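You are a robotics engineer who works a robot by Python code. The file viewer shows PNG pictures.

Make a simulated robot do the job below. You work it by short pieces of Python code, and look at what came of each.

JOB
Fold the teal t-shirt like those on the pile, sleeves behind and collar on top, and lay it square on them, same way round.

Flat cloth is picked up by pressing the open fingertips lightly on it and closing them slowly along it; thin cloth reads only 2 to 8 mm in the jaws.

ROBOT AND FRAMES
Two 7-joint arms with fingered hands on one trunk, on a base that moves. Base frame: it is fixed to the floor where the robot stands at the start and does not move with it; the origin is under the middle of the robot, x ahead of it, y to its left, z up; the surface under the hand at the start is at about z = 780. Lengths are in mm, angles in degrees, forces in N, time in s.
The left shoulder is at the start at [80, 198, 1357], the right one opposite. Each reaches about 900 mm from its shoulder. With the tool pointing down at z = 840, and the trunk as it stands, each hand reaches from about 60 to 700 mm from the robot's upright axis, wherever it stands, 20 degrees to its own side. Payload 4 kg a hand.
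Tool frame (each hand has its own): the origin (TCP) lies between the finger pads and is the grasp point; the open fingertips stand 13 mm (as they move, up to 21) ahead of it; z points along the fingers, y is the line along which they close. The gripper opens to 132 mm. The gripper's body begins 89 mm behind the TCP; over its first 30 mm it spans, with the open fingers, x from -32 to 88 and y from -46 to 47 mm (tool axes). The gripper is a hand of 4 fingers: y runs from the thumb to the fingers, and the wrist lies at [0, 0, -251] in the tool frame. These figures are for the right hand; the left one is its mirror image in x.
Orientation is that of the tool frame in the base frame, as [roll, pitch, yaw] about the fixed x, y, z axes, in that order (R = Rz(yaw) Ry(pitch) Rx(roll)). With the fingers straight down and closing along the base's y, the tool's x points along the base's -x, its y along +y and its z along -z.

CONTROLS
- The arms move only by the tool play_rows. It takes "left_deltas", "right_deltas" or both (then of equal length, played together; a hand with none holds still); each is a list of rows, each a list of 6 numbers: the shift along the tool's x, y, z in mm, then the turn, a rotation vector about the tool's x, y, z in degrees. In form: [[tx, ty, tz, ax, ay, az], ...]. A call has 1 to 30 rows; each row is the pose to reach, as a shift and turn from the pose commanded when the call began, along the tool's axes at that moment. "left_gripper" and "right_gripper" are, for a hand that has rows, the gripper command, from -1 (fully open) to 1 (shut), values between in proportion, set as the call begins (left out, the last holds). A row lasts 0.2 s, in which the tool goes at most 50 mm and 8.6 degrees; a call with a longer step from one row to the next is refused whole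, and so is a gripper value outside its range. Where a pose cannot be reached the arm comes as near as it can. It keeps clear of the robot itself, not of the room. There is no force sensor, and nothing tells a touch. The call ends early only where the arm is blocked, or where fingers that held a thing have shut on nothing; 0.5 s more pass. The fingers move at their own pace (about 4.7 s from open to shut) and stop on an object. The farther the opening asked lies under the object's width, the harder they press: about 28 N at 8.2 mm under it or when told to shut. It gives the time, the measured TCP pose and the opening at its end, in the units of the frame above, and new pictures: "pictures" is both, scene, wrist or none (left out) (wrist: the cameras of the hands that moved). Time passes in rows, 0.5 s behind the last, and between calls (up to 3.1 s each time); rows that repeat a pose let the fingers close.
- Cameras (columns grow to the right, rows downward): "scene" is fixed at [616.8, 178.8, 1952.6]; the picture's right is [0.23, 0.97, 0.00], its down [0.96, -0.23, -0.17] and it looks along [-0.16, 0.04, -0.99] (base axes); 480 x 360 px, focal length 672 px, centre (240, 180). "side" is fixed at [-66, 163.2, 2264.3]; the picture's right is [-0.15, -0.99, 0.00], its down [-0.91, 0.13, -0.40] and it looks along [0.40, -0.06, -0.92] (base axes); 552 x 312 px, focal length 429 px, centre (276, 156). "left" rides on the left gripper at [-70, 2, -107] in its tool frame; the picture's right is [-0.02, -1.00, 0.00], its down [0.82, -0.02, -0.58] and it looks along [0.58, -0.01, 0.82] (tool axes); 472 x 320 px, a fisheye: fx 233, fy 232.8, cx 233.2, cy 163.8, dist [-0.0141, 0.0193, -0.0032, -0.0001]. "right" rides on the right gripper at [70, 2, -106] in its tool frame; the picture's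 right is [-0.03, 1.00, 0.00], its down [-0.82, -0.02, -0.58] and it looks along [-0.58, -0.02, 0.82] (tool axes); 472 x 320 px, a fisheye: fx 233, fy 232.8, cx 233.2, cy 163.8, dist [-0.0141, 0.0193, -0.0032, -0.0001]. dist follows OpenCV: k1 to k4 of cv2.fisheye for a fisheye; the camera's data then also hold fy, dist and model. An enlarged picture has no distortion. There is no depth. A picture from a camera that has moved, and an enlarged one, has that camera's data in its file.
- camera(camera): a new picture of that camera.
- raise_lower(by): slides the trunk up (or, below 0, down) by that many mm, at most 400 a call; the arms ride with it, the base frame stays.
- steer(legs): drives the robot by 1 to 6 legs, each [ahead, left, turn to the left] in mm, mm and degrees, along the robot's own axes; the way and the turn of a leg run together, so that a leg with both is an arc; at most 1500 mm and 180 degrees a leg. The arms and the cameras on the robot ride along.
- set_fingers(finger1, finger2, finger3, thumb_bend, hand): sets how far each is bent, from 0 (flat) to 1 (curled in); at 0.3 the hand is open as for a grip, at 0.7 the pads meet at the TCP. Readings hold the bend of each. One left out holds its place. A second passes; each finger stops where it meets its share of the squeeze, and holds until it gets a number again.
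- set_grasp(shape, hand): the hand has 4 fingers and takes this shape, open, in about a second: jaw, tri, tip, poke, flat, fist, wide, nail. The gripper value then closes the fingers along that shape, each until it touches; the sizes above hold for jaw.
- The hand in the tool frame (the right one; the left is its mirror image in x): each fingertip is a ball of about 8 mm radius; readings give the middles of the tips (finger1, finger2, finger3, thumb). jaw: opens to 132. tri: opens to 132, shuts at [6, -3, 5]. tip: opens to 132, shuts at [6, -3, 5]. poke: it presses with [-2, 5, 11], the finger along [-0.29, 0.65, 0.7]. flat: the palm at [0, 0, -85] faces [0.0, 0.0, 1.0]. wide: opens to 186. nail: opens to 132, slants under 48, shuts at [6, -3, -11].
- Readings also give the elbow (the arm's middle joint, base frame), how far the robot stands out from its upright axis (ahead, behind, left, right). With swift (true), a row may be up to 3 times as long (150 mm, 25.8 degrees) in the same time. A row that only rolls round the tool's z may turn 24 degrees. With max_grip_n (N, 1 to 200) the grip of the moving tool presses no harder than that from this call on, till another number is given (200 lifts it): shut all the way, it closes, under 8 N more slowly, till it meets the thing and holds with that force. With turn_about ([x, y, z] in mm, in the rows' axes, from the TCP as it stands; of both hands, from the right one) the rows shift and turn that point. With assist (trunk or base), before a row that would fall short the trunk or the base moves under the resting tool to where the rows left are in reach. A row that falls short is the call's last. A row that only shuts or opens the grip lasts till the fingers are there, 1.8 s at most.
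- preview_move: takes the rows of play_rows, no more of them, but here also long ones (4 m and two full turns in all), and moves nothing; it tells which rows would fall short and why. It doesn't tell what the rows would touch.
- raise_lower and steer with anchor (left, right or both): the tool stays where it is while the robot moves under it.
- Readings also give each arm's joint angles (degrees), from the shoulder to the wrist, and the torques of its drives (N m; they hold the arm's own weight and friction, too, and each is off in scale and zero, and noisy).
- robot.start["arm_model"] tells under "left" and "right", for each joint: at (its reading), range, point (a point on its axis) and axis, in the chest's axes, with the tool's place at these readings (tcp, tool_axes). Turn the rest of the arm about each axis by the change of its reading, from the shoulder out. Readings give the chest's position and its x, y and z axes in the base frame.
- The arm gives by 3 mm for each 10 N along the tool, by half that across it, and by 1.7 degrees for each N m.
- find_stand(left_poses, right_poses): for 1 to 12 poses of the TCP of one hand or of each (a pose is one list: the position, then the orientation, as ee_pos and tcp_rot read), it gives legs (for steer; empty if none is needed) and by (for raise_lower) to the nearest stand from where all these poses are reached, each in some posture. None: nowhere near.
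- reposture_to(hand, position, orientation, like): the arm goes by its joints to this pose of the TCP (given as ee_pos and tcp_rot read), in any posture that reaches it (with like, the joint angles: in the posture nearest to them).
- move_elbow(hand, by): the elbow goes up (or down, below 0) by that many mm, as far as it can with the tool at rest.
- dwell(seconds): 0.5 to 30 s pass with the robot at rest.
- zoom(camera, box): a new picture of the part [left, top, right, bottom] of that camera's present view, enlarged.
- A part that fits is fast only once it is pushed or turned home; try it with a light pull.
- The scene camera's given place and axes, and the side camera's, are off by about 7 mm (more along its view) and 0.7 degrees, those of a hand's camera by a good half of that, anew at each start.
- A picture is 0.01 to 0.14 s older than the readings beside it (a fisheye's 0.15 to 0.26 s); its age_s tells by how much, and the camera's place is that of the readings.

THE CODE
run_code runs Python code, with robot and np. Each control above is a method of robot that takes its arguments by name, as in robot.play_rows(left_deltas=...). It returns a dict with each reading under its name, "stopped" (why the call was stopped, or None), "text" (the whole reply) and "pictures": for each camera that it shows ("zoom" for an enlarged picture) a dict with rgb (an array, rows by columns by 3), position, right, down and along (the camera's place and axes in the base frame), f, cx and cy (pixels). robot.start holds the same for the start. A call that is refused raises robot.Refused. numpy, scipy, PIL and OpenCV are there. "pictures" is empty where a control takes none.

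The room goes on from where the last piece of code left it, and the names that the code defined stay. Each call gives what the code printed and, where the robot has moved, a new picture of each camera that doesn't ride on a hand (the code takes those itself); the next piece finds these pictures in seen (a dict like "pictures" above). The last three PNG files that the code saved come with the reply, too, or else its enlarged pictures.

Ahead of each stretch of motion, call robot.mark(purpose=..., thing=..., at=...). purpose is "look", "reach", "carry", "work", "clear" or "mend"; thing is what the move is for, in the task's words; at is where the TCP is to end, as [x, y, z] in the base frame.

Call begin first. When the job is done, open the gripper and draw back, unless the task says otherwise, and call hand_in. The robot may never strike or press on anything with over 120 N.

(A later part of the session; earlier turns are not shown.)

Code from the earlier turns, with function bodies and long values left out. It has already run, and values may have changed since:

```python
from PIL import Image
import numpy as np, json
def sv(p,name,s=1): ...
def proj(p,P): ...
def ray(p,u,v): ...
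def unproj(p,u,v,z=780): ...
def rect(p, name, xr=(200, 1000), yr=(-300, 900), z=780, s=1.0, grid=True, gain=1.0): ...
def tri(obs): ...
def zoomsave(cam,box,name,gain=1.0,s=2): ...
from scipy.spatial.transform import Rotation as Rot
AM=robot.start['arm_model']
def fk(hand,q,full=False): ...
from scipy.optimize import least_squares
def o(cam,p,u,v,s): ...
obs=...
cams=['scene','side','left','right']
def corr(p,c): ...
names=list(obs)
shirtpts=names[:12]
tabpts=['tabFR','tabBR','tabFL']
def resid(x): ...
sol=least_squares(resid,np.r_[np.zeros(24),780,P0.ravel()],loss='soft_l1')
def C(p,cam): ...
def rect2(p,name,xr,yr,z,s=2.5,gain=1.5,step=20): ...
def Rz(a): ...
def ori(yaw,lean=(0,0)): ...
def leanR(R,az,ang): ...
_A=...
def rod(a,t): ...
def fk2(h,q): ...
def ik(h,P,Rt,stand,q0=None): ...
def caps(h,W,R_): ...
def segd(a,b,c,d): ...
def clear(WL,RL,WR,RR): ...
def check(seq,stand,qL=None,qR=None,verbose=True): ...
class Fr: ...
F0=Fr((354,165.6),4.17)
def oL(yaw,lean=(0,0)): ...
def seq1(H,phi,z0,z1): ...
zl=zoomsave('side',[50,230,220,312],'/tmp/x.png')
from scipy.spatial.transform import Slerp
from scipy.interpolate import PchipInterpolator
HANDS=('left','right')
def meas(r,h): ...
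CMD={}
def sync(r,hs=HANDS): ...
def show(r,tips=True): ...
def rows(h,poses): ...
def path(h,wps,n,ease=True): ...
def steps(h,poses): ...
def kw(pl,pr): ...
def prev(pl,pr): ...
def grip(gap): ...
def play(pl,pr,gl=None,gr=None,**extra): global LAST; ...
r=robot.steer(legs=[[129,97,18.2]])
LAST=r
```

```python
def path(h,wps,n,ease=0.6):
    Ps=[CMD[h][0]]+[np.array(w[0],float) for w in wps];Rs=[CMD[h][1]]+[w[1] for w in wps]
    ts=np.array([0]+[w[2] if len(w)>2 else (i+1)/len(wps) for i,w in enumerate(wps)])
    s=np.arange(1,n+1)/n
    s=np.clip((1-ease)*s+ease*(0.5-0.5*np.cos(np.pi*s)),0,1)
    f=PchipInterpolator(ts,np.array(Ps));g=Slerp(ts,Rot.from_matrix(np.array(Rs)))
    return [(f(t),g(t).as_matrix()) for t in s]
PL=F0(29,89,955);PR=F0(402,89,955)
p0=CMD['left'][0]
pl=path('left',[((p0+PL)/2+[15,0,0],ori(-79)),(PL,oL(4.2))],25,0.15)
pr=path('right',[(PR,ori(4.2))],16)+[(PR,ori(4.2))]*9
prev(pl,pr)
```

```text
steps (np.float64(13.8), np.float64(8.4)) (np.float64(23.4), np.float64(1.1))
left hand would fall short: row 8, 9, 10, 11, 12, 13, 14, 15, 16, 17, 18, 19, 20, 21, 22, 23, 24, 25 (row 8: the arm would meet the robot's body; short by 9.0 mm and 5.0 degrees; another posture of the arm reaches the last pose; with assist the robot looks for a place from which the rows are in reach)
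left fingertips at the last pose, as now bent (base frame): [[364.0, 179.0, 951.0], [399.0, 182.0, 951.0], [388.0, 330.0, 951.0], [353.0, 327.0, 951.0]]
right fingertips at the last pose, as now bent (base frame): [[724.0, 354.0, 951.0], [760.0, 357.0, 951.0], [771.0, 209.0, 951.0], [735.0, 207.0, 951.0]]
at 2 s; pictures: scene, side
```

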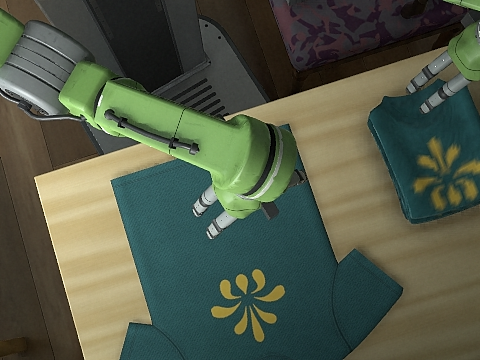

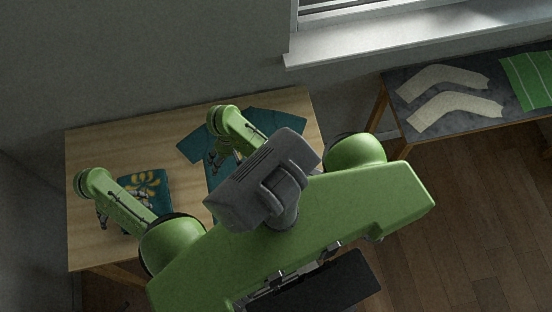

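```python
def pv(pl,pr):
    t=robot.preview_move(**kw(pl,pr))['text']
    return ' | '.join(l for l in t.split('\n') if 'fingertips at' not in l)
for bulge in (15,50,90):
  for zz in (955,900,860):
    PLz=F0(29,89,zz)
    pl=path('left',[((p0+PLz)/2+[bulge,0,0],ori(-79)),(PLz,oL(4.2))],25,0.15)
    print(bulge,zz,pv(pl,pr))
```

```text
15 955 left hand would fall short: row 8, 9, 10, 11, 12, 13, 14, 15, 16, 17, 18, 19, 20, 21, 22, 23, 24, 25 (row 8: the arm would meet the robot's body; short by 9.0 mm and 5.0 degrees; another posture of the arm reaches the last pose; with assist the robot looks for a place from which the rows are in reach)
15 900 left hand would fall short: row 24, 25 (row 24: joint 2, 7 at its end (1 is at the shoulder); short by 6.0 mm and 161.0 degrees; another posture of the arm reaches the last pose; with assist the robot looks for a place from which the rows are in reach)
15 860 left hand would fall short: row 24, 25 (row 24: joint 2, 3, 7 at its end (1 is at the shoulder); short by 6.0 mm and 155.0 degrees; another posture of the arm reaches the last pose; with assist the robot looks for a place from which the rows are in reach)
50 955 left hand would fall short: row 24, 25 (row 24: joint 2, 3, 7 at its end (1 is at the shoulder); short by 8.0 mm and 169.0 degrees; another posture of the arm reaches the last pose; with assist the robot looks for a place from which the rows are in reach)
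50 900 left hand would fall short: row 24, 25 (row 24: joint 2, 3, 7 at its end (1 is at the shoulder); short by 7.0 mm and 160.0 degrees; another posture of the arm reaches the last pose; with assist the robot looks for a place from which the rows are in reach)
50 860 left hand would fall short: row 24, 25 (row 24: joint 2, 3, 7 at its end (1 is at the shoulder); short by 7.0 mm and 154.0 degrees; another posture of the arm reaches the last pose; with assist the robot looks for a place from which the rows are in reach)
90 955 left hand would fall short: row 24, 25 (row 24: joint 3, 7 at its end (1 is at the shoulder); short by 9.0 mm and 169.0 degrees; another posture of the arm reaches the last pose; with assist the robot looks for a place from which the rows are in reach)
90 900 left hand would fall short: row 24, 25 (row 24: joint 2, 3, 7 at its end (1 is at the shoulder); short by 8.0 mm and 160.0 degrees; another posture of the arm reaches the last pose; with assist the robot looks for a place from which the rows are in reach)
90 860 left hand would fall short: row 24, 25 (row 24: joint 3, 7 at its end (1 is at the shoulder); short by 8.0 mm and 154.0 degrees; another posture of the arm reaches the last pose; with assist the robot looks for a place from which the rows are in reach)
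at 2 s; pictures: scene, side
```

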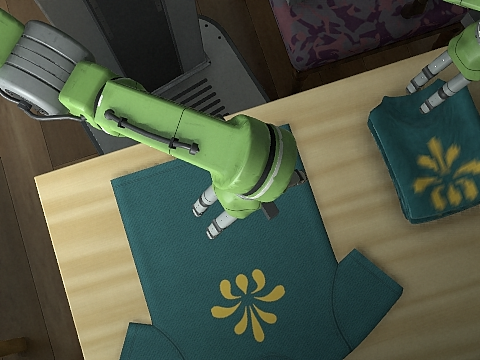

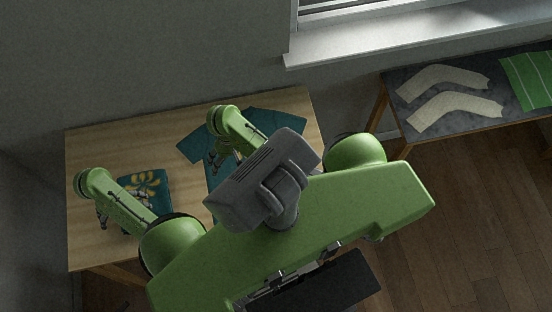

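```python
def rows(h,poses):
    P0,R0=CMD[h];out=[];pr_=np.zeros(3)
    for P,R_ in poses:
        rv=np.degrees(Rot.from_matrix(R0.T@R_).as_rotvec());n=np.linalg.norm(rv)
        if n>1e-6:
            alt=rv-360*rv/n
            if np.linalg.norm(alt-pr_)<np.linalg.norm(rv-pr_): rv=alt
        pr_=rv;out.append([float(x) for x in np.r_[R0.T@(P-P0),rv]])
    return out
def op1(H,phi,dz0,dz1,lt=(0,-30),lm=(0,-20),top=355,zt=1130):
    G=Fr(H,phi);a=np.array([0,0,dz0]);b=np.array([0,0,dz1])
    Ls=[(np.array([440,450,930.]),ori(-70)),(F0(29,89,798)+a,oL(4.2)),((F0(29,89,1060)+G(29,top,1060))/2+b,oL(phi/2,(lt[0]/2,lt[1]/2))),(G(29,top,zt)+b,oL(phi,lt)),(G(29,265,1060)+b,oL(phi,lt)),(G(29,180,980)+b,oL(phi,lm)),(G(29,90,890)+b,oL(phi,(0,-10))),(G(29,15,805)+b,oL(phi,(0,-5)))]
    Rs=[(F0(402,89,955),ori(4.2)),(F0(402,89,798)+a,ori(4.2)),((F0(402,89,1060)+G(402,top,1060))/2+b,ori(phi/2,(0,-8))),(G(402,top,zt)+b,ori(phi,(0,-14))),(G(402,265,1060)+b,ori(phi,(0,-14))),(G(402,180,980)+b,ori(phi,(0,-14))),(G(402,90,890)+b,ori(phi,(0,-12))),(G(402,15,805)+b,ori(phi,(0,-10)))]
    return Ls,Rs
for H,phi in (((330,150),-8),((350,130),-8),((370,110),-12)):
  for dz1 in (-73,-40):
    for lt in ((0,-30),(0,0),(0,25),(20,-20)):
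        Ls,Rs=op1(H,phi,120,dz1,lt)
        print(H,phi,dz1,lt,pv(Ls,Rs)[:420])
```

```text
st t
(330, 150) -8 -40 (0, -30) right hand would fall short: row 4, 5 (row 4: the arm is stretched; short by 91.0 mm and 5.0 degrees; another posture of the arm reaches the last pose; with assist the robot looks for a place from which the rows are in reach)
(330, 150) -8 -40 (0, 0) left hand would fall short: row 4, 5 (row 4: joint 3, 6 at its end (1 is at the shoulder); short by 141.0 mm and 4.0 degrees; another posture of the arm reaches the last pose; with assist the robot looks for a place from which the rows are in reach) | right hand would fall short: row 4, 5 (row 4: the arm is stretched; short by 92.0 mm and 6.0 degrees; another posture of the arm reaches the last pose; with assist the 
(330, 150) -8 -40 (0, 25) left hand would fall short: row 3, 4, 5, 6 (row 3: joint 3, 6 at its end (1 is at the shoulder); short by 21.0 mm and 2.0 degrees; another posture of the arm reaches the last pose; with assist the robot looks for a place from which the rows are in reach) | right hand would fall short: row 4, 5 (row 4: the arm is stretched; short by 92.0 mm and 6.0 degrees; another posture of the arm reaches the last pose; with assist
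(330, 150) -8 -40 (20, -20) left hand would fall short: row 3, 4, 5, 6 (row 3: joint 3, 6 at its end (1 is at the shoulder); short by 54.0 mm and 9.0 degrees; another posture of the arm reaches the last pose; with assist the robot looks for a place from which the rows are in reach) | right hand would fall short: row 4, 5 (row 4: the arm is stretched; short by 91.0 mm and 5.0 degrees; another posture of the arm reaches the last pose; with assist
(350, 130) -8 -73 (0, -30) right hand would fall short: row 3, 4, 5, 8 (row 3: the arm is stretched; short by 10.0 mm and 1.0 degrees; another posture of the arm reaches the last pose; with assist the robot looks for a place from which the rows are in reach)
(350, 130) -8 -73 (0, 0) left hand would fall short: row 4, 5 (row 4: joint 3, 6 at its end (1 is at the shoulder); short by 74.0 mm and 2.0 degrees; another posture of the arm reaches the last pose; with assist the robot looks for a place from which the rows are in reach) | right hand would fall short: row 3, 4, 5, 8 (row 3: the arm is stretched; short by 12.0 mm and 1.0 degrees; another posture of the arm reaches the last pose; with assist
(350, 130) -8 -73 (0, 25) left hand would fall short: row 4, 5, 6 (row 4: joint 3, 6 at its end (1 is at the shoulder); short by 116.0 mm and 18.0 degrees; another posture of the arm reaches the last pose; with assist the robot looks for a place from which the rows are in reach) | right hand would fall short: row 3, 4, 5, 8 (row 3: the arm is stretched; short by 12.0 mm and 1.0 degrees; another posture of the arm reaches the last pose; with a
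(350, 130) -8 -73 (20, -20) left hand would fall short: row 3, 4, 5, 6 (row 3: joint 3, 6 at its end (1 is at the shoulder); short by 12.0 mm and 2.0 degrees; another posture of the arm reaches the last pose; with assist the robot looks for a place from which the rows are in reach) | right hand would fall short: row 3, 4, 5, 8 (row 3: the arm is stretched; short by 10.0 mm and 1.0 degrees; another posture of the arm reaches the last pose; with 
(350, 130) -8 -40 (0, -30) right hand would fall short: row 4, 5 (row 4: the arm is stretched; short by 95.0 mm and 6.0 degrees; another posture of the arm reaches the last pose; with assist the robot looks for a place from which the rows are in reach)
(350, 130) -8 -40 (0, 0) left hand would fall short: row 4, 5 (row 4: joint 3, 6 at its end (1 is at the shoulder); short by 135.0 mm and 4.0 degrees; another posture of the arm reaches the last pose; with assist the robot looks for a place from which the rows are in reach) | right hand would fall short: row 4, 5 (row 4: the arm is stretched; short by 92.0 mm and 6.0 degrees; another posture of the arm reaches the last pose; with assist the 
(350, 130) -8 -40 (0, 25) left hand would fall short: row 3, 4, 5, 6 (row 3: joint 3, 6 at its end (1 is at the shoulder); short by 20.0 mm and 2.0 degrees; another posture of the arm reaches the last pose; with assist the robot looks for a place from which the rows are in reach) | right hand would fall short: row 4, 5 (row 4: the arm is stretched; short by 92.0 mm and 6.0 degrees; another posture of the arm reaches the last pose; with assist
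(350, 130) -8 -40 (20, -20) left hand would fall short: row 3, 4, 5, 6 (row 3: joint 3, 6 at its end (1 is at the shoulder); short by 52.0 mm and 9.0 degrees; another posture of the arm reaches the last pose; with assist the robot looks for a place from which the rows are in reach) | right hand would fall short: row 4, 5 (row 4: the arm is stretched; short by 95.0 mm and 6.0 degrees; another posture of the arm reaches the last pose; with assist
(370, 110) -12 -73 (0, -30) right hand would fall short: row 3, 4, 5, 8 (row 3: the arm is stretched; short by 12.0 mm and 2.0 degrees; another posture of the arm reaches the last pose; with assist the robot looks for a place from which the rows are in reach)
(370, 110) -12 -73 (0, 0) left hand would fall short: row 4, 5 (row 4: joint 3, 6 at its end (1 is at the shoulder); short by 64.0 mm and 3.0 degrees; another posture of the arm reaches the last pose; with assist the robot looks for a place from which the rows are in reach) | right hand would fall short: row 3, 4, 5, 8 (row 3: the arm is stretched; short by 11.0 mm and 1.0 degrees; another posture of the arm reaches the last pose; with assist
(370, 110) -12 -73 (0, 25) left hand would fall short: row 4, 5 (row 4: joint 3, 6 at its end (1 is at the shoulder); short by 107.0 mm and 18.0 degrees; another posture of the arm reaches the last pose; with assist the robot looks for a place from which the rows are in reach) | right hand would fall short: row 3, 4, 5, 8 (row 3: the arm is stretched; short by 11.0 mm and 1.0 degrees; another posture of the arm reaches the last pose; with assi
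(370, 110) -12 -73 (20, -20) left hand would fall short: row 3, 4, 5 (row 3: joint 3, 6 at its end (1 is at the shoulder); short by 11.0 mm and 2.0 degrees; another posture of the arm reaches the last pose; with assist the robot looks for a place from which the rows are in reach) | right hand would fall short: row 3, 4, 5, 8 (row 3: the arm is stretched; short by 12.0 mm and 2.0 degrees; another posture of the arm reaches the last pose; with ass
(370, 110) -12 -40 (0, -30) right hand would fall short: row 4, 5 (row 4: the arm is stretched; short by 89.0 mm and 8.0 degrees; another posture of the arm reaches the last pose; with assist the robot looks for a place from which the rows are in reach)
(370, 110) -12 -40 (0, 0) left hand would fall short: row 4, 5 (row 4: joint 3, 6 at its end (1 is at the shoulder); short by 130.0 mm and 6.0 degrees; another posture of the arm reaches the last pose; with assist the robot looks for a place from which the rows are in reach) | right hand would fall short: row 4, 5 (row 4: the arm is stretched; short by 85.0 mm and 8.0 degrees; another posture of the arm reaches the last pose; with assist the 
(370, 110) -12 -40 (0, 25) left hand would fall short: row 3, 4, 5, 6 (row 3: joint 3, 6 at its end (1 is at the shoulder); short by 18.0 mm and 2.0 degrees; another posture of the arm reaches the last pose; with assist the robot looks for a place from which the rows are in reach) | right hand would fall short: row 4, 5 (row 4: the arm is stretched; short by 85.0 mm and 8.0 degrees; another posture of the arm reaches the last pose; with assist
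(370, 110) -12 -40 (20, -20) left hand would fall short: row 3, 4, 5, 6 (row 3: joint 3, 6 at its end (1 is at the shoulder); short by 50.0 mm and 9.0 degrees; another posture of the arm reaches the last pose; with assist the robot looks for a place from which the rows are in reach) | right hand would fall short: row 4, 5 (row 4: the arm is stretched; short by 89.0 mm and 8.0 degrees; another posture of the arm reaches the last pose; with assist
at 2 s; pictures: scene, side
```

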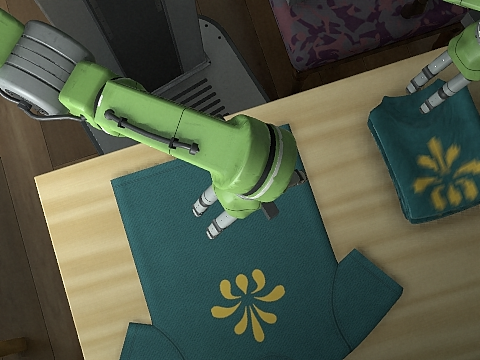

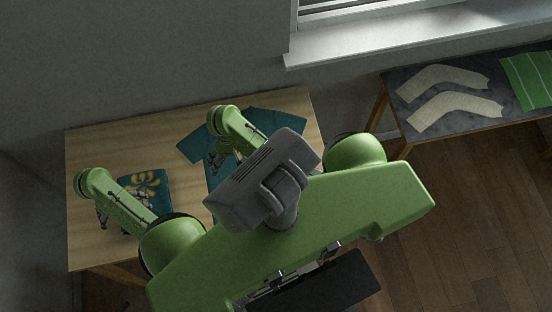

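```python
def allops(H,phi,dz0,dz1,dz2,top=350,zt=1130):
    G=Fr(H,phi);a=np.array([0,0,dz0]);b=np.array([0,0,dz1]);c=np.array([0,0,dz2])
    Ls=[(np.array([440,450,930.]),ori(-70)),(F0(29,89,798)+a,oL(4.2)),((F0(29,89,1060)+G(29,top,1060))/2+b,oL(phi/2,(0,-15))),(G(29,top,zt)+b,oL(phi,(0,-30))),(G(29,265,1060)+b,oL(phi,(0,-30))),(G(29,180,980)+b,oL(phi,(0,-20))),(G(29,90,890)+b,oL(phi,(0,-12))),(G(29,15,805)+b,oL(phi,(0,-10))),
        (G(22,245,860)+c,oL(phi)),(G(22,245,798)+c,oL(phi)),(G(22,175,860)+c,oL(phi)),(G(22,100,805)+c,oL(phi)),(G(22,100,900)+c,oL(phi)),
        (G(410,155,800)+c,oL(phi-90)),(G(220,155,930)+c,oL(phi-90)),(G(15,155,815)+c,oL(phi-90))]
    Rs=[(F0(402,89,955),ori(4.2)),(F0(402,89,798)+a,ori(4.2)),((F0(402,89,1060)+G(402,top,1060))/2+b,ori(phi/2,(-12,-8))),(G(402,top,zt)+b,ori(phi,(-22,-14))),(G(402,265,1060)+b,ori(phi,(-15,-14))),(G(402,180,980)+b,ori(phi,(-8,-14))),(G(402,90,890)+b,ori(phi,(0,-12))),(G(402,15,805)+b,ori(phi,(0,-10))),
        (G(305,318,860)+c,ori(phi-30,(-10,0))),(G(305,318,798)+c,ori(phi-30,(-10,0))),(G(305,175,920)+c,ori(phi,(-10,-10))),(G(305,30,810)+c,ori(phi,(0,-10))),(G(305,30,900)+c,ori(phi)),
        (G(410,20,800)+c,ori(phi+90)),(G(220,20,930)+c,ori(phi+90)),(G(15,20,815)+c,ori(phi+90))]
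    return Ls,Rs
for H,phi in (((335,135),-6),((335,120),-8)):
  for dz1,dz2 in ((-43,120),(-30,160)):
        Ls,Rs=allops(H,phi,120,dz1,dz2)
        print(H,phi,dz1,dz2,pv(Ls,Rs).replace('another posture of the arm reaches the last pose; with assist the robot looks for a place from which the rows are in reach',''))
```

```text
(335, 135) -6 -43 120 left hand would fall short: row 14 (row 14: the arm is stretched; short by 18.0 mm and 4.0 degrees; ) | right hand would fall short: row 10, 15, 16 (row 10: the arm is stretched; short by 30.0 mm and 0.0 degrees; )
(335, 135) -6 -30 160 left hand would fall short: row 4, 13, 14, 16 (row 4: joint 3, 6 at its end (1 is at the shoulder); short by 122.0 mm and 23.0 degrees; ) | right hand would fall short: row 15, 16 (row 15: joint 3, 6 at its end (1 is at the shoulder); short by 65.0 mm and 0.0 degrees; )
(335, 120) -8 -43 120 left hand would fall short: row 14 (row 14: the arm is stretched; short by 26.0 mm and 5.0 degrees; ) | right hand would fall short: row 15, 16 (row 15: joint 3, 6 at its end (1 is at the shoulder); short by 29.0 mm and 0.0 degrees; )
(335, 120) -8 -30 160 left hand would fall short: row 4, 13, 14, 16 (row 4: joint 3, 6 at its end (1 is at the shoulder); short by 127.0 mm and 25.0 degrees; ) | right hand would fall short: row 15, 16 (row 15: joint 3, 6 at its end (1 is at the shoulder); short by 71.0 mm and 0.0 degrees; )
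at 2 s; pictures: scene, side
```

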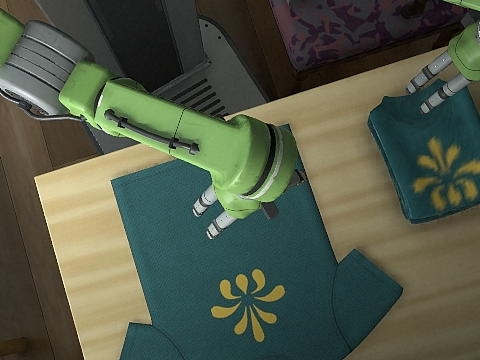

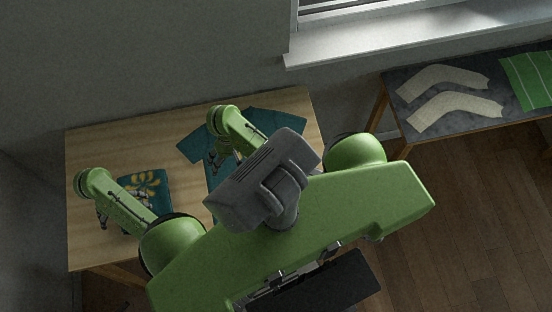

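```python
PL=F0(29,89,940);PR=F0(402,89,940)
pl=path('left',[(np.array([435,450,945.]),ori(-70),0.45),(PL,oL(4.2),1)],25,0.15)
pr=path('right',[(PR,ori(4.2))],16)+[(PR,ori(4.2))]*9
t=pv(pl,pr);print(t,steps('left',pl))
if 'short' not in t:
    robot.mark(purpose='reach',thing='teal t-shirt, left fold line at hem and shoulder',at=[float(x) for x in F0(29,89,802)])
    r=play(pl,pr,grip(48),grip(48),pictures='wrist');show(r)
    sv(r['pictures']['left'],'a.png',2.2);sv(r['pictures']['right'],'b.png',2.2)
```

```text
every row is in reach (np.float64(15.7), np.float64(8.4))
t 8.2 stopped None base [112.4, 112.6, 17.7] chest [112.0, 114.8, 1356.8]
left [376.9 255.1 940.3] err [ 0.4 -1.4  0.3] [0.1 0.  0.2] gap 47.2 q [ -34.  -50.   70.   93.   62. -150.   -8.] elb [92.0, 336.0, 1104.0]
   tips y [ 30.9  31.3 -30.6 -32.7] z [6.7 5.7 6.3 5.7] bottom z [925.5 926.5 926.1 926.7] tq [-1.56, 3.55, 7.56, 5.31, 0.06, 0.17, 0.23]
right [747.6 281.8 941.2] err [-0.9 -1.8  1.2] [0.4 0.1 0.2] gap 47.6 q [-16.  47.  22.  25. 143. 114.  82.] elb [490.0, 110.0, 1214.0]
   tips y [ 30.9  31.  -31.4 -32.5] z [4.6 5.4 4.7 4.4] bottom z [928.8 928.  928.2 928.6] tq [-2.41, 19.08, 14.69, 7.56, -0.27, 0.16, 0.1]
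at 8 s; pictures: scene, side, a.png, b.png
```

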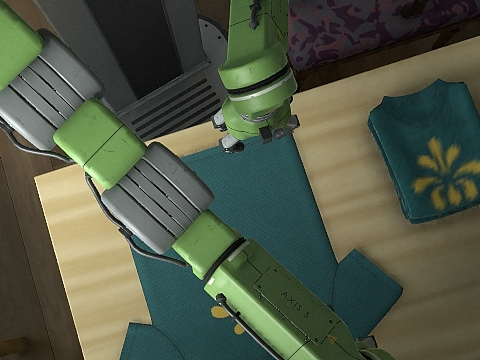

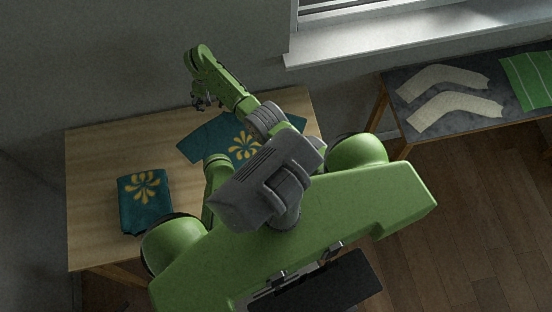

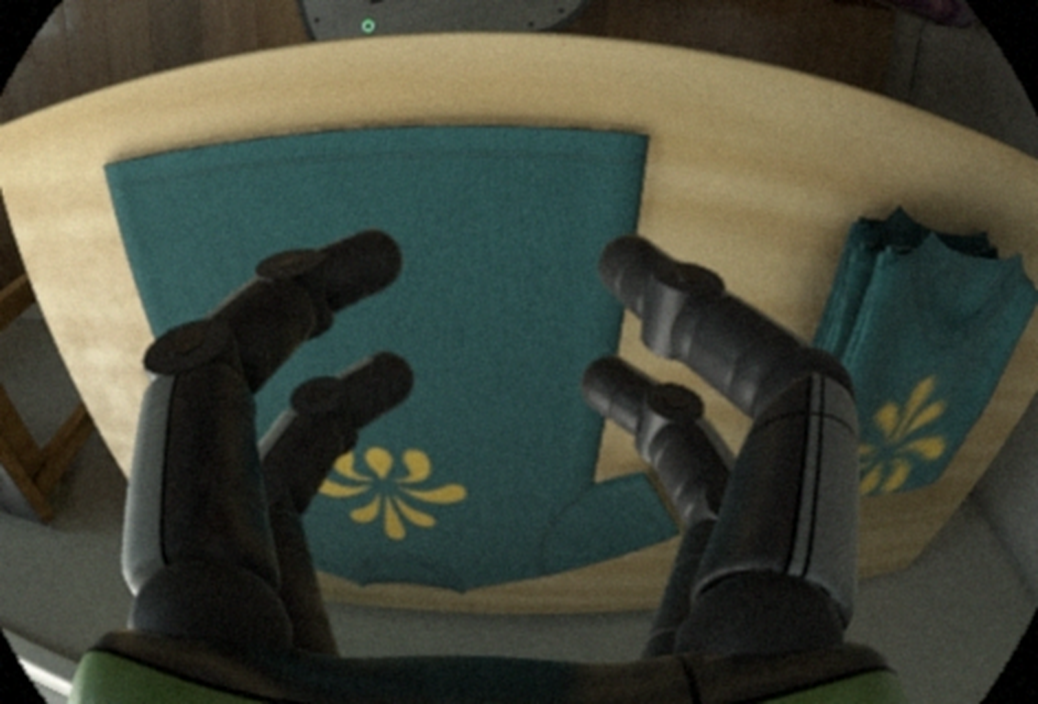

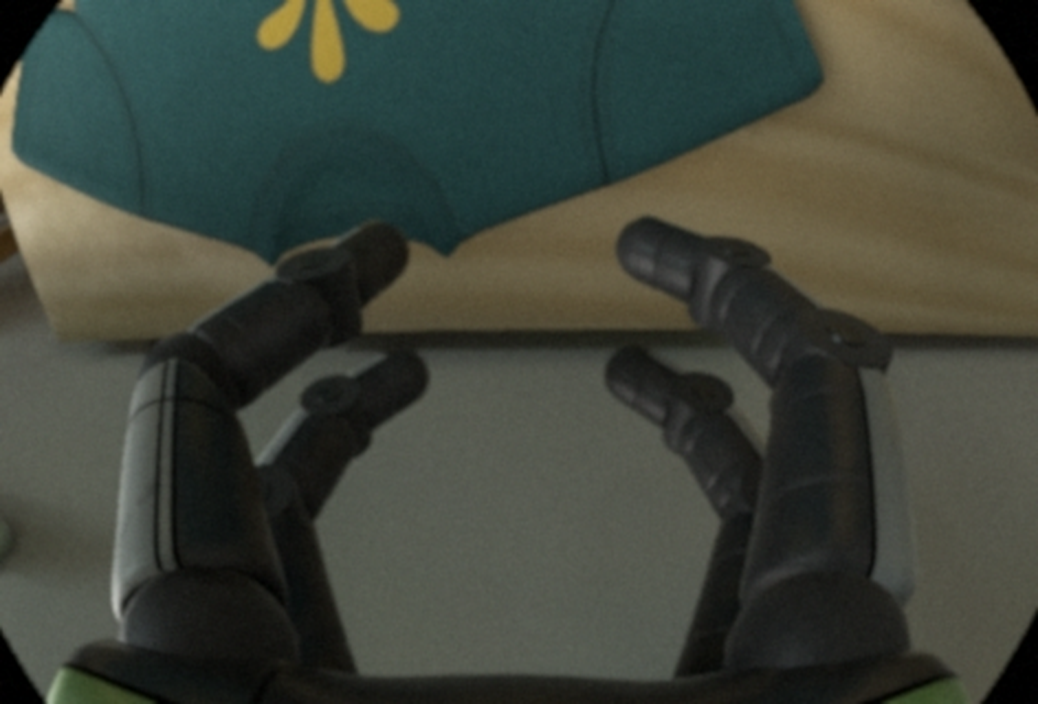

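```python
r1=r;L1=r['pictures']['left'];R1=r['pictures']['right']
def camM(p): return np.array([p['right'],p['down'],p['along']],float).T
def corrc(p,c):
    # correction in the camera's own axes
    q=dict(p);M=camM(p);q['position']=np.asarray(p['position'])+M@c[:3]
    M2=M@Rot.from_rotvec(np.radians(c[3:])).as_matrix()
    q['right'],q['down'],q['along']=M2[:,0],M2[:,1],M2[:,2];return q
obs['hemR']+=[o('left',L1,105,165,2.2)];obs['hemL']+=[o('left',L1,650,135,2.2)]
obs['pitL']+=[o('left',L1,595,482,2.2)]
obs['neckL']+=[o('left',L1,464,592,2.2),o('right',R1,447,258,2.2)]
obs['neckR']+=[o('left',L1,362,586,2.2)]
obs['petal']+=[o('left',L1,397,541,2.2),o('right',R1,329,83,2.2)]
obs['tabBR']+=[o('right',R1,57,339,2.2)]
obs['pCollR']+=[o('left',L1,932,232,2.2)];obs['pCollL']+=[o('left',L1,1020,255,2.2)];obs['pPetal']+=[o('left',L1,932,376,2.2)]
def resid(x):
    Cc=x[:24].reshape(4,6);zt=x[24];P=x[25:].reshape(-1,3);r=[]
    for n,Pp in zip(names,P):
        for c,p,u,v in obs[n]:
            r+=list((proj(corrc(p,Cc[cams.index(c)]),Pp)-[u,v])/0.9)
        if n in shirtpts: r.append((Pp[2]-zt-3)/2)
        if n in tabpts: r.append((Pp[2]-zt)/1)
    for i,c in enumerate(cams):
        s=1 if i<2 else 0.55
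        r+=list(Cc[i,:3]/(5*s))+list(Cc[i,3:]/(0.5*s))
    r.append((zt-780)/5)
    return np.array(r)
sol=least_squares(resid,np.r_[np.zeros(24),sol.x[24:]],loss='soft_l1')
CC=dict(zip(cams,sol.x[:24].reshape(4,6)));print({k:v.round(2) for k,v in CC.items()},sol.x[24],np.sqrt(np.mean(sol.fun**2)))
def C(p,cam): return corrc(p,CC[cam])
PT=dict(zip(names,sol.x[25:].reshape(-1,3)))
for n in names: print(n,PT[n].round(1),F0.inv(PT[n]).round(1))
a=rect2(C(L1,'left'),None,(300,460),(160,380),784,2.4)
b=rect2(C(R1,'right'),None,(680,840),(160,380),784,2.4,2)
Image.fromarray(np.hstack([a,b])).save('a.png')
```

```text
{'scene': array([-0.56,  3.94,  2.33,  0.2 , -0.28,  0.5 ]), 'side': array([-0.69, -1.34,  1.79,  0.05, -0.11,  0.3 ]), 'left': array([ 4.16,  1.02, -1.57, -0.27, -0.13,  0.21]), 'right': array([-1.55,  1.67,  4.39, -0.21, -0.09, -0.3 ])} 781.7152742419889 0.4953795047780143
hemR [368.7  -2.9 783.4] [   2.4 -169.1]
hemL [344.9 327.2 784.5] [  2.7 161.9]
slvRlow [616.9 -22.3 784.6] [ 248.6 -206.5]
pitR [629.4  13.7 783.4] [ 263.6 -171.5]
slvRtip [708.4 -72.  784.8] [ 336.2 -262.7]
neckR [805.8 139.8 785.4] [448.7 -58.6]
neckL [799.4 247.5 784.5] [450.2  49.3]
petal [701.5 185.8 786.8] [348.1  -5.1]
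petalR [633.4 114.8 786.1] [275.  -70.9]
pitL [605.4 347.  784.7] [264.  162.7]
slvLtip [673.3 444.3 784.3] [338.7 254.7]
slvLlow [588.6 381.7 785.8] [249.7 198.4]
tabFR [ 328.1 -133.7  781.5] [ -47.6 -296.6]
tabBR [869.  -95.1 781.8] [ 494.6 -297.4]
tabFL [261.1 829.1 781.6] [-44.4 668.5]
pCollL [341.5 593.1 832.5] [ 18.6 427.3]
pCollR [348.7 494.1 831.1] [ 18.6 328. ]
pPetal [440.1 551.9 838. ] [114.  379.1]
pCen [515.6 555.1 836.4] [189.5 376.7]
pNR [371.  462.7 827.9] [ 38.6 295.1]
bolt [155.  192.3 253.8] [-196.5   41.1]
estop [144.6 129.4 261.4] [-211.5  -20.9]
at 8 s; pictures: a.png
```

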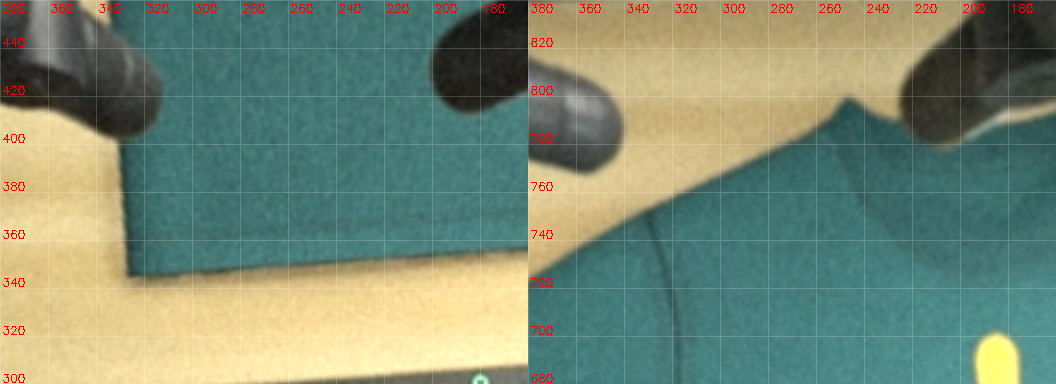

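```python
F0=Fr((356.8,162.2),4.05);ZT=781.5
def trunk(by,**k):
    global LAST
    r=robot.raise_lower(by=by,**k);LAST=r
    if 'anchor' not in k:
        for h in HANDS: CMD[h]=(CMD[h][0]+[0,0,by],CMD[h][1])
    else:
        for h in HANDS:
            if k['anchor'] not in(h,'both'): CMD[h]=(CMD[h][0]+[0,0,by],CMD[h][1])
    return r
r=trunk(-110);show(r)
UL,UR=27,388
pl=path('left',[(F0(UL,89.5,803),oL(4.05),0.6),(F0(UL,89.5,796.5),oL(4.05),1)],6)
pr=path('right',[(F0(UR,89.5,802),ori(4.05),0.6),(F0(UR,89.5,794.5),ori(4.05),1)],6)
t=pv(pl,pr);print(t)
if 'short' not in t:
    r=play(pl,pr,pictures='wrist');show(r)
    sv(r['pictures']['left'],'a.png',2.2);sv(r['pictures']['right'],'b.png',2.2)
```

```text
t 10.0 stopped None base [112.4, 112.6, 17.7] chest [111.7, 114.6, 1248.6]
left [375.8 255.  830.7] err [-0.7 -1.5  0.7] [0.1 0.  0.2] gap 47.2 q [ -34.  -49.   69.   93.   62. -150.   -8.] elb [92.0, 336.0, 993.0]
   tips y [ 30.9  31.3 -30.6 -32.7] z [6.7 5.7 6.3 5.7] bottom z [815.9 816.9 816.5 817.1] tq [-1.35, 4.41, 8.04, 4.89, -0.07, 0.23, 0.17]
right [748.  281.4 831.5] err [-0.5 -2.2  1.5] [0.4 0.1 0.2] gap 47.6 q [-16.  47.  20.  26. 143. 114.  81.] elb [490.0, 110.0, 1103.0]
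   tips y [ 30.9  31.  -31.4 -32.5] z [4.6 5.4 4.7 4.4] bottom z [819.1 818.3 818.5 818.9] tq [-2.55, 19.01, 14.53, 7.96, -0.17, 0.07, 0.18]
every row is in reach
t 11.7 stopped None base [112.4, 112.6, 17.7] chest [111.4, 114.6, 1248.7]
left [377.5 251.5 797.3] err [ 0.1 -1.9  0.8] [-0.   0.1 -0.1] gap 47.2 q [ -34.  -44.   60.   94.   56. -143.  -13.] elb [90.0, 336.0, 976.9]
   tips y [ 30.8  31.3 -30.6 -32.7] z [4.7 5.7 6.3 5.7] bottom z [784.6 783.6 783.  783.6] tq [-0.88, 3.43, 7.28, 4.53, 0.17, 0.22, 0.2]
right [736.2 276.9 796.6] err [-1.3 -2.   2.1] [ 0.3  0.2 -0.2] gap 47.6 q [-16.  44.  18.  29. 145. 110.  84.] elb [481.0, 106.0, 1081.0]
   tips y [ 30.9  31.  -32.1 -32.5] z [4.6 5.4 4.9 4.4] bottom z [784.2 783.3 783.5 784.1] tq [-2.35, 16.92, 13.21, 6.52, -0.13, 0.28, 0.14]
at 12 s; pictures: scene, side, a.png, b.png
```

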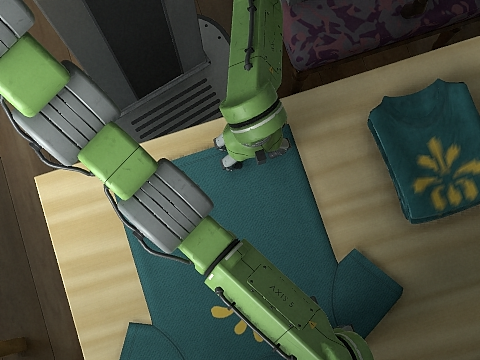

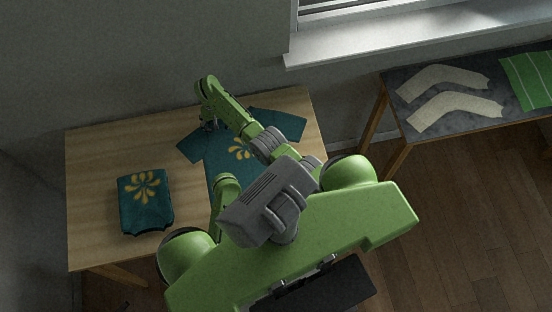

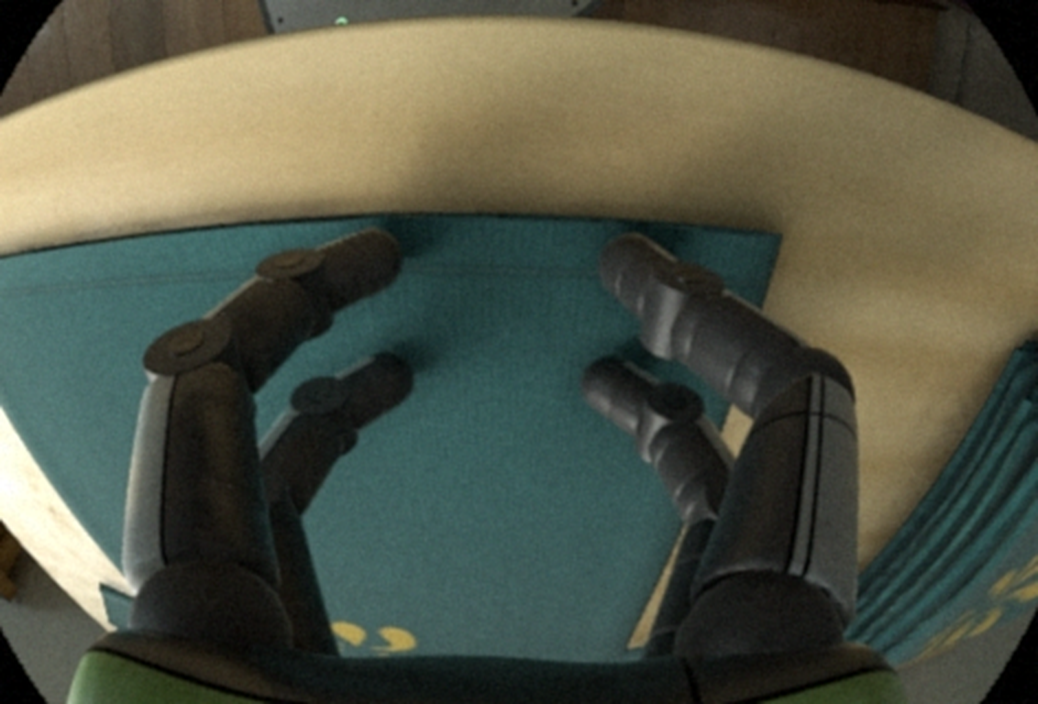

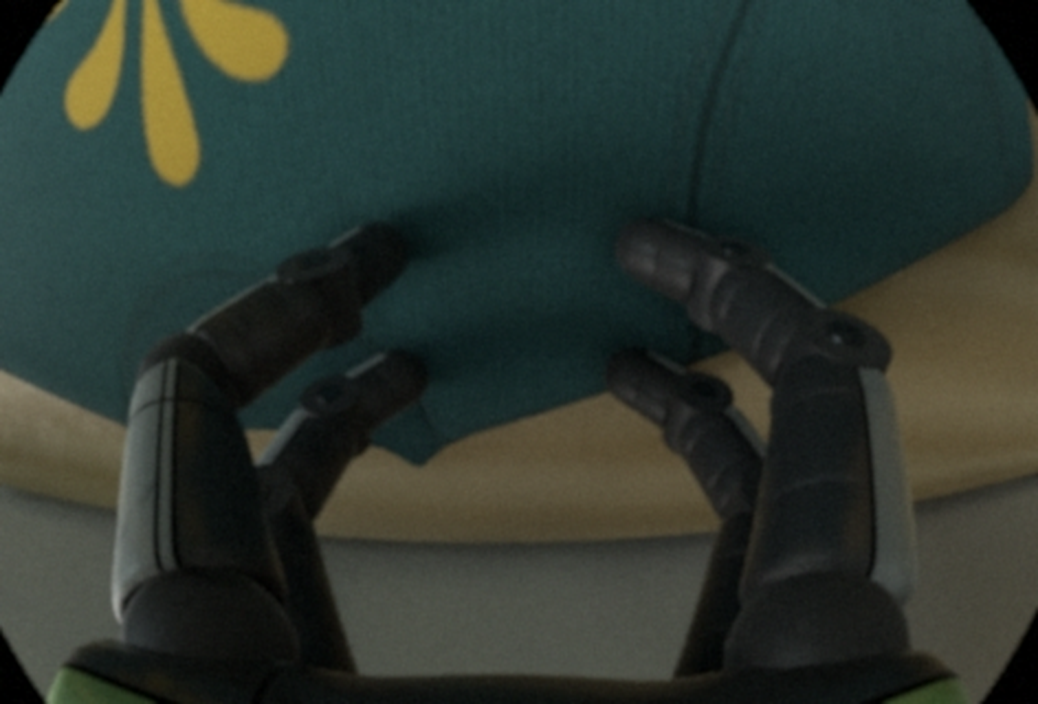

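```python
def shift(h,d): return (CMD[h][0]+np.array(d,float),CMD[h][1])
r=play([shift('left',[0,0,-2.8])],[shift('right',[0,0,-2.3])]);show(r)
r=play([CMD['left']]*10,[CMD['right']]*10,1,1,pictures='wrist');show(r)
sv(r['pictures']['left'],'a.png',2.2);sv(r['pictures']['right'],'b.png',2.2)
```

```text
t 12.5 stopped None base [112.4, 112.6, 17.7] chest [110.8, 114.3, 1248.7]
left [377.1 251.6 796. ] err [-0.3 -1.8  2.3] [ 0.   0.  -0.2] gap 49.3 q [ -34.  -44.   60.   94.   56. -142.  -14.] elb [90.0, 337.0, 977.0]
   tips y [ 32.   31.7 -31.6 -32.7] z [4.  4.  3.7 5.7] bottom z [784.  784.  784.3 782.3] tq [-1.79, 2.93, 6.43, 3.54, 0.21, 0.12, 0.19]
right [736.6 277.2 796. ] err [-0.9 -1.7  3.8] [ 0.3  0.1 -0.2] gap 48.3 q [-16.  44.  18.  28. 145. 110.  84.] elb [481.0, 106.0, 1082.0]
   tips y [ 30.9  32.1 -32.1 -32.5] z [4.6 5.6 4.9 4.4] bottom z [783.6 782.5 782.9 783.5] tq [-2.26, 15.6, 12.06, 6.36, -0.28, 0.05, 0.1]
t 17.2 stopped None base [112.4, 112.6, 17.7] chest [110.4, 114.2, 1248.7]
left [378.1 251.8 796.9] err [ 0.7 -1.6  3.2] [ 0.  -0.1 -0.1] gap 0.0 q [ -34.  -44.   60.   94.   56. -142.  -14.] elb [91.0, 336.0, 977.0]
   tips y [12.1 10.2 -7.5 -5. ] z [4.9 5.9 5.5 5.9] bottom z [784.  783.  783.4 783. ] tq [-1.75, 1.41, 5.29, 2.97, 0.19, 0.19, 0.23]
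right [736.8 277.6 796.7] err [-0.7 -1.3  4.5] [ 0.4  0.  -0. ] gap 0.0 q [-16.  44.  18.  28. 145. 110.  84.] elb [482.0, 106.0, 1082.0]
   tips y [  8.8   5.2 -10.   -7.4] z [5.8 6.6 6.  4.5] bottom z [783.  782.1 782.6 784.1] tq [-1.79, 15.2, 11.64, 6.14, -0.3, 0.13, 0.18]
at 17 s; pictures: scene, side, a.png, b.png
```

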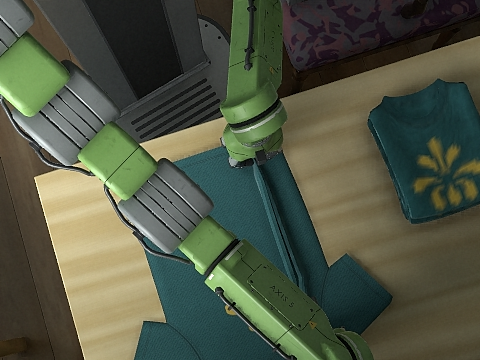

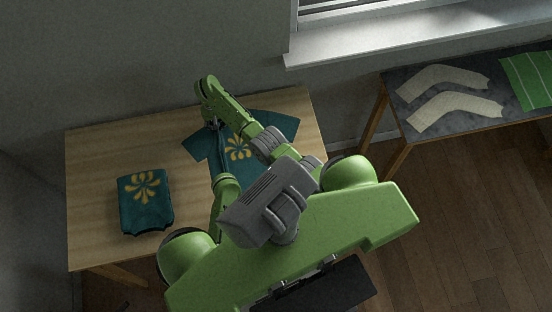

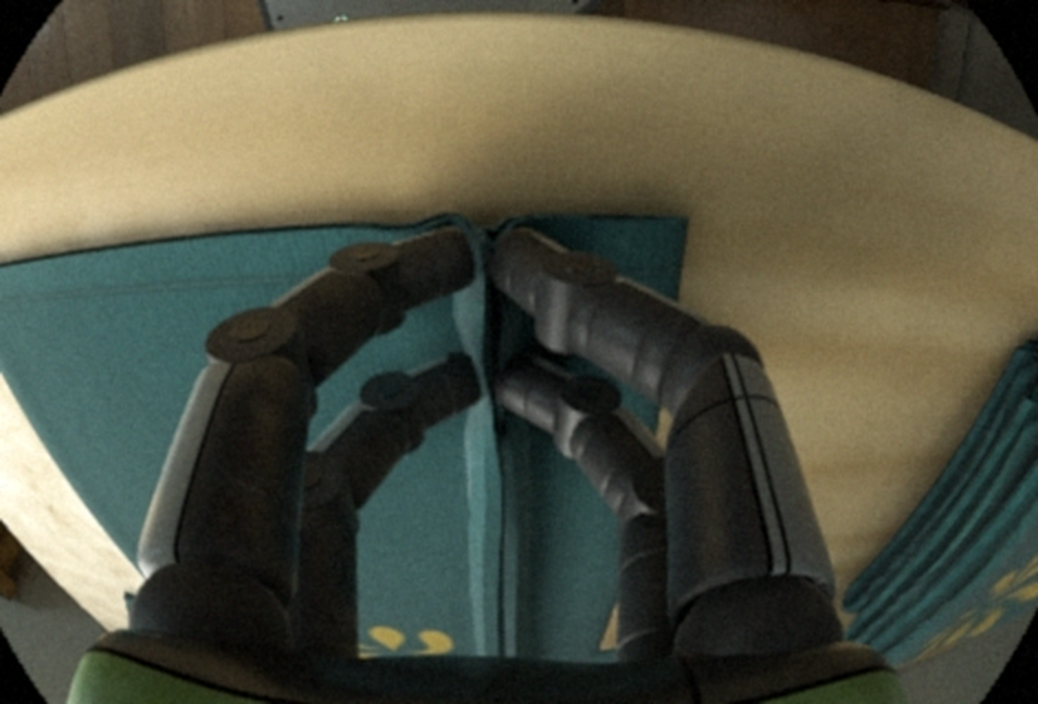

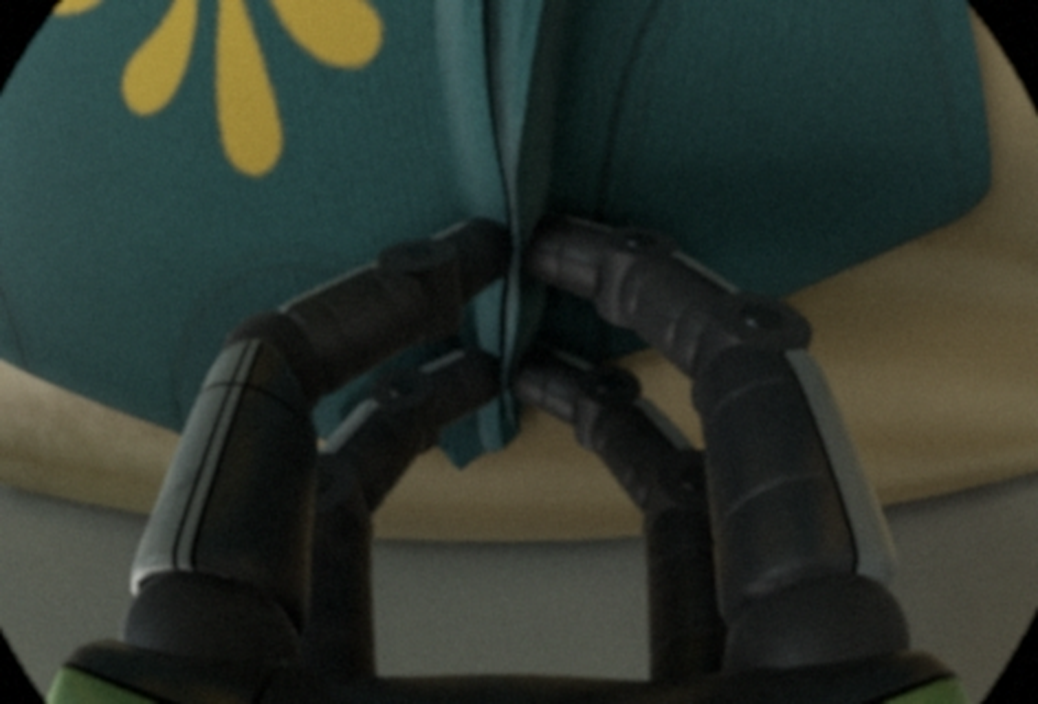

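```python
zoomsave('left',[185,75,265,155],'a.png',2.2,2.2);
zoomsave('right',[175,70,295,230],'b.png',2.5,2.2);
zoomsave('scene',[200,130,360,350],'c.png',2,2.2);
```

```text
at 17 s; pictures: a.png, b.png, c.png
```

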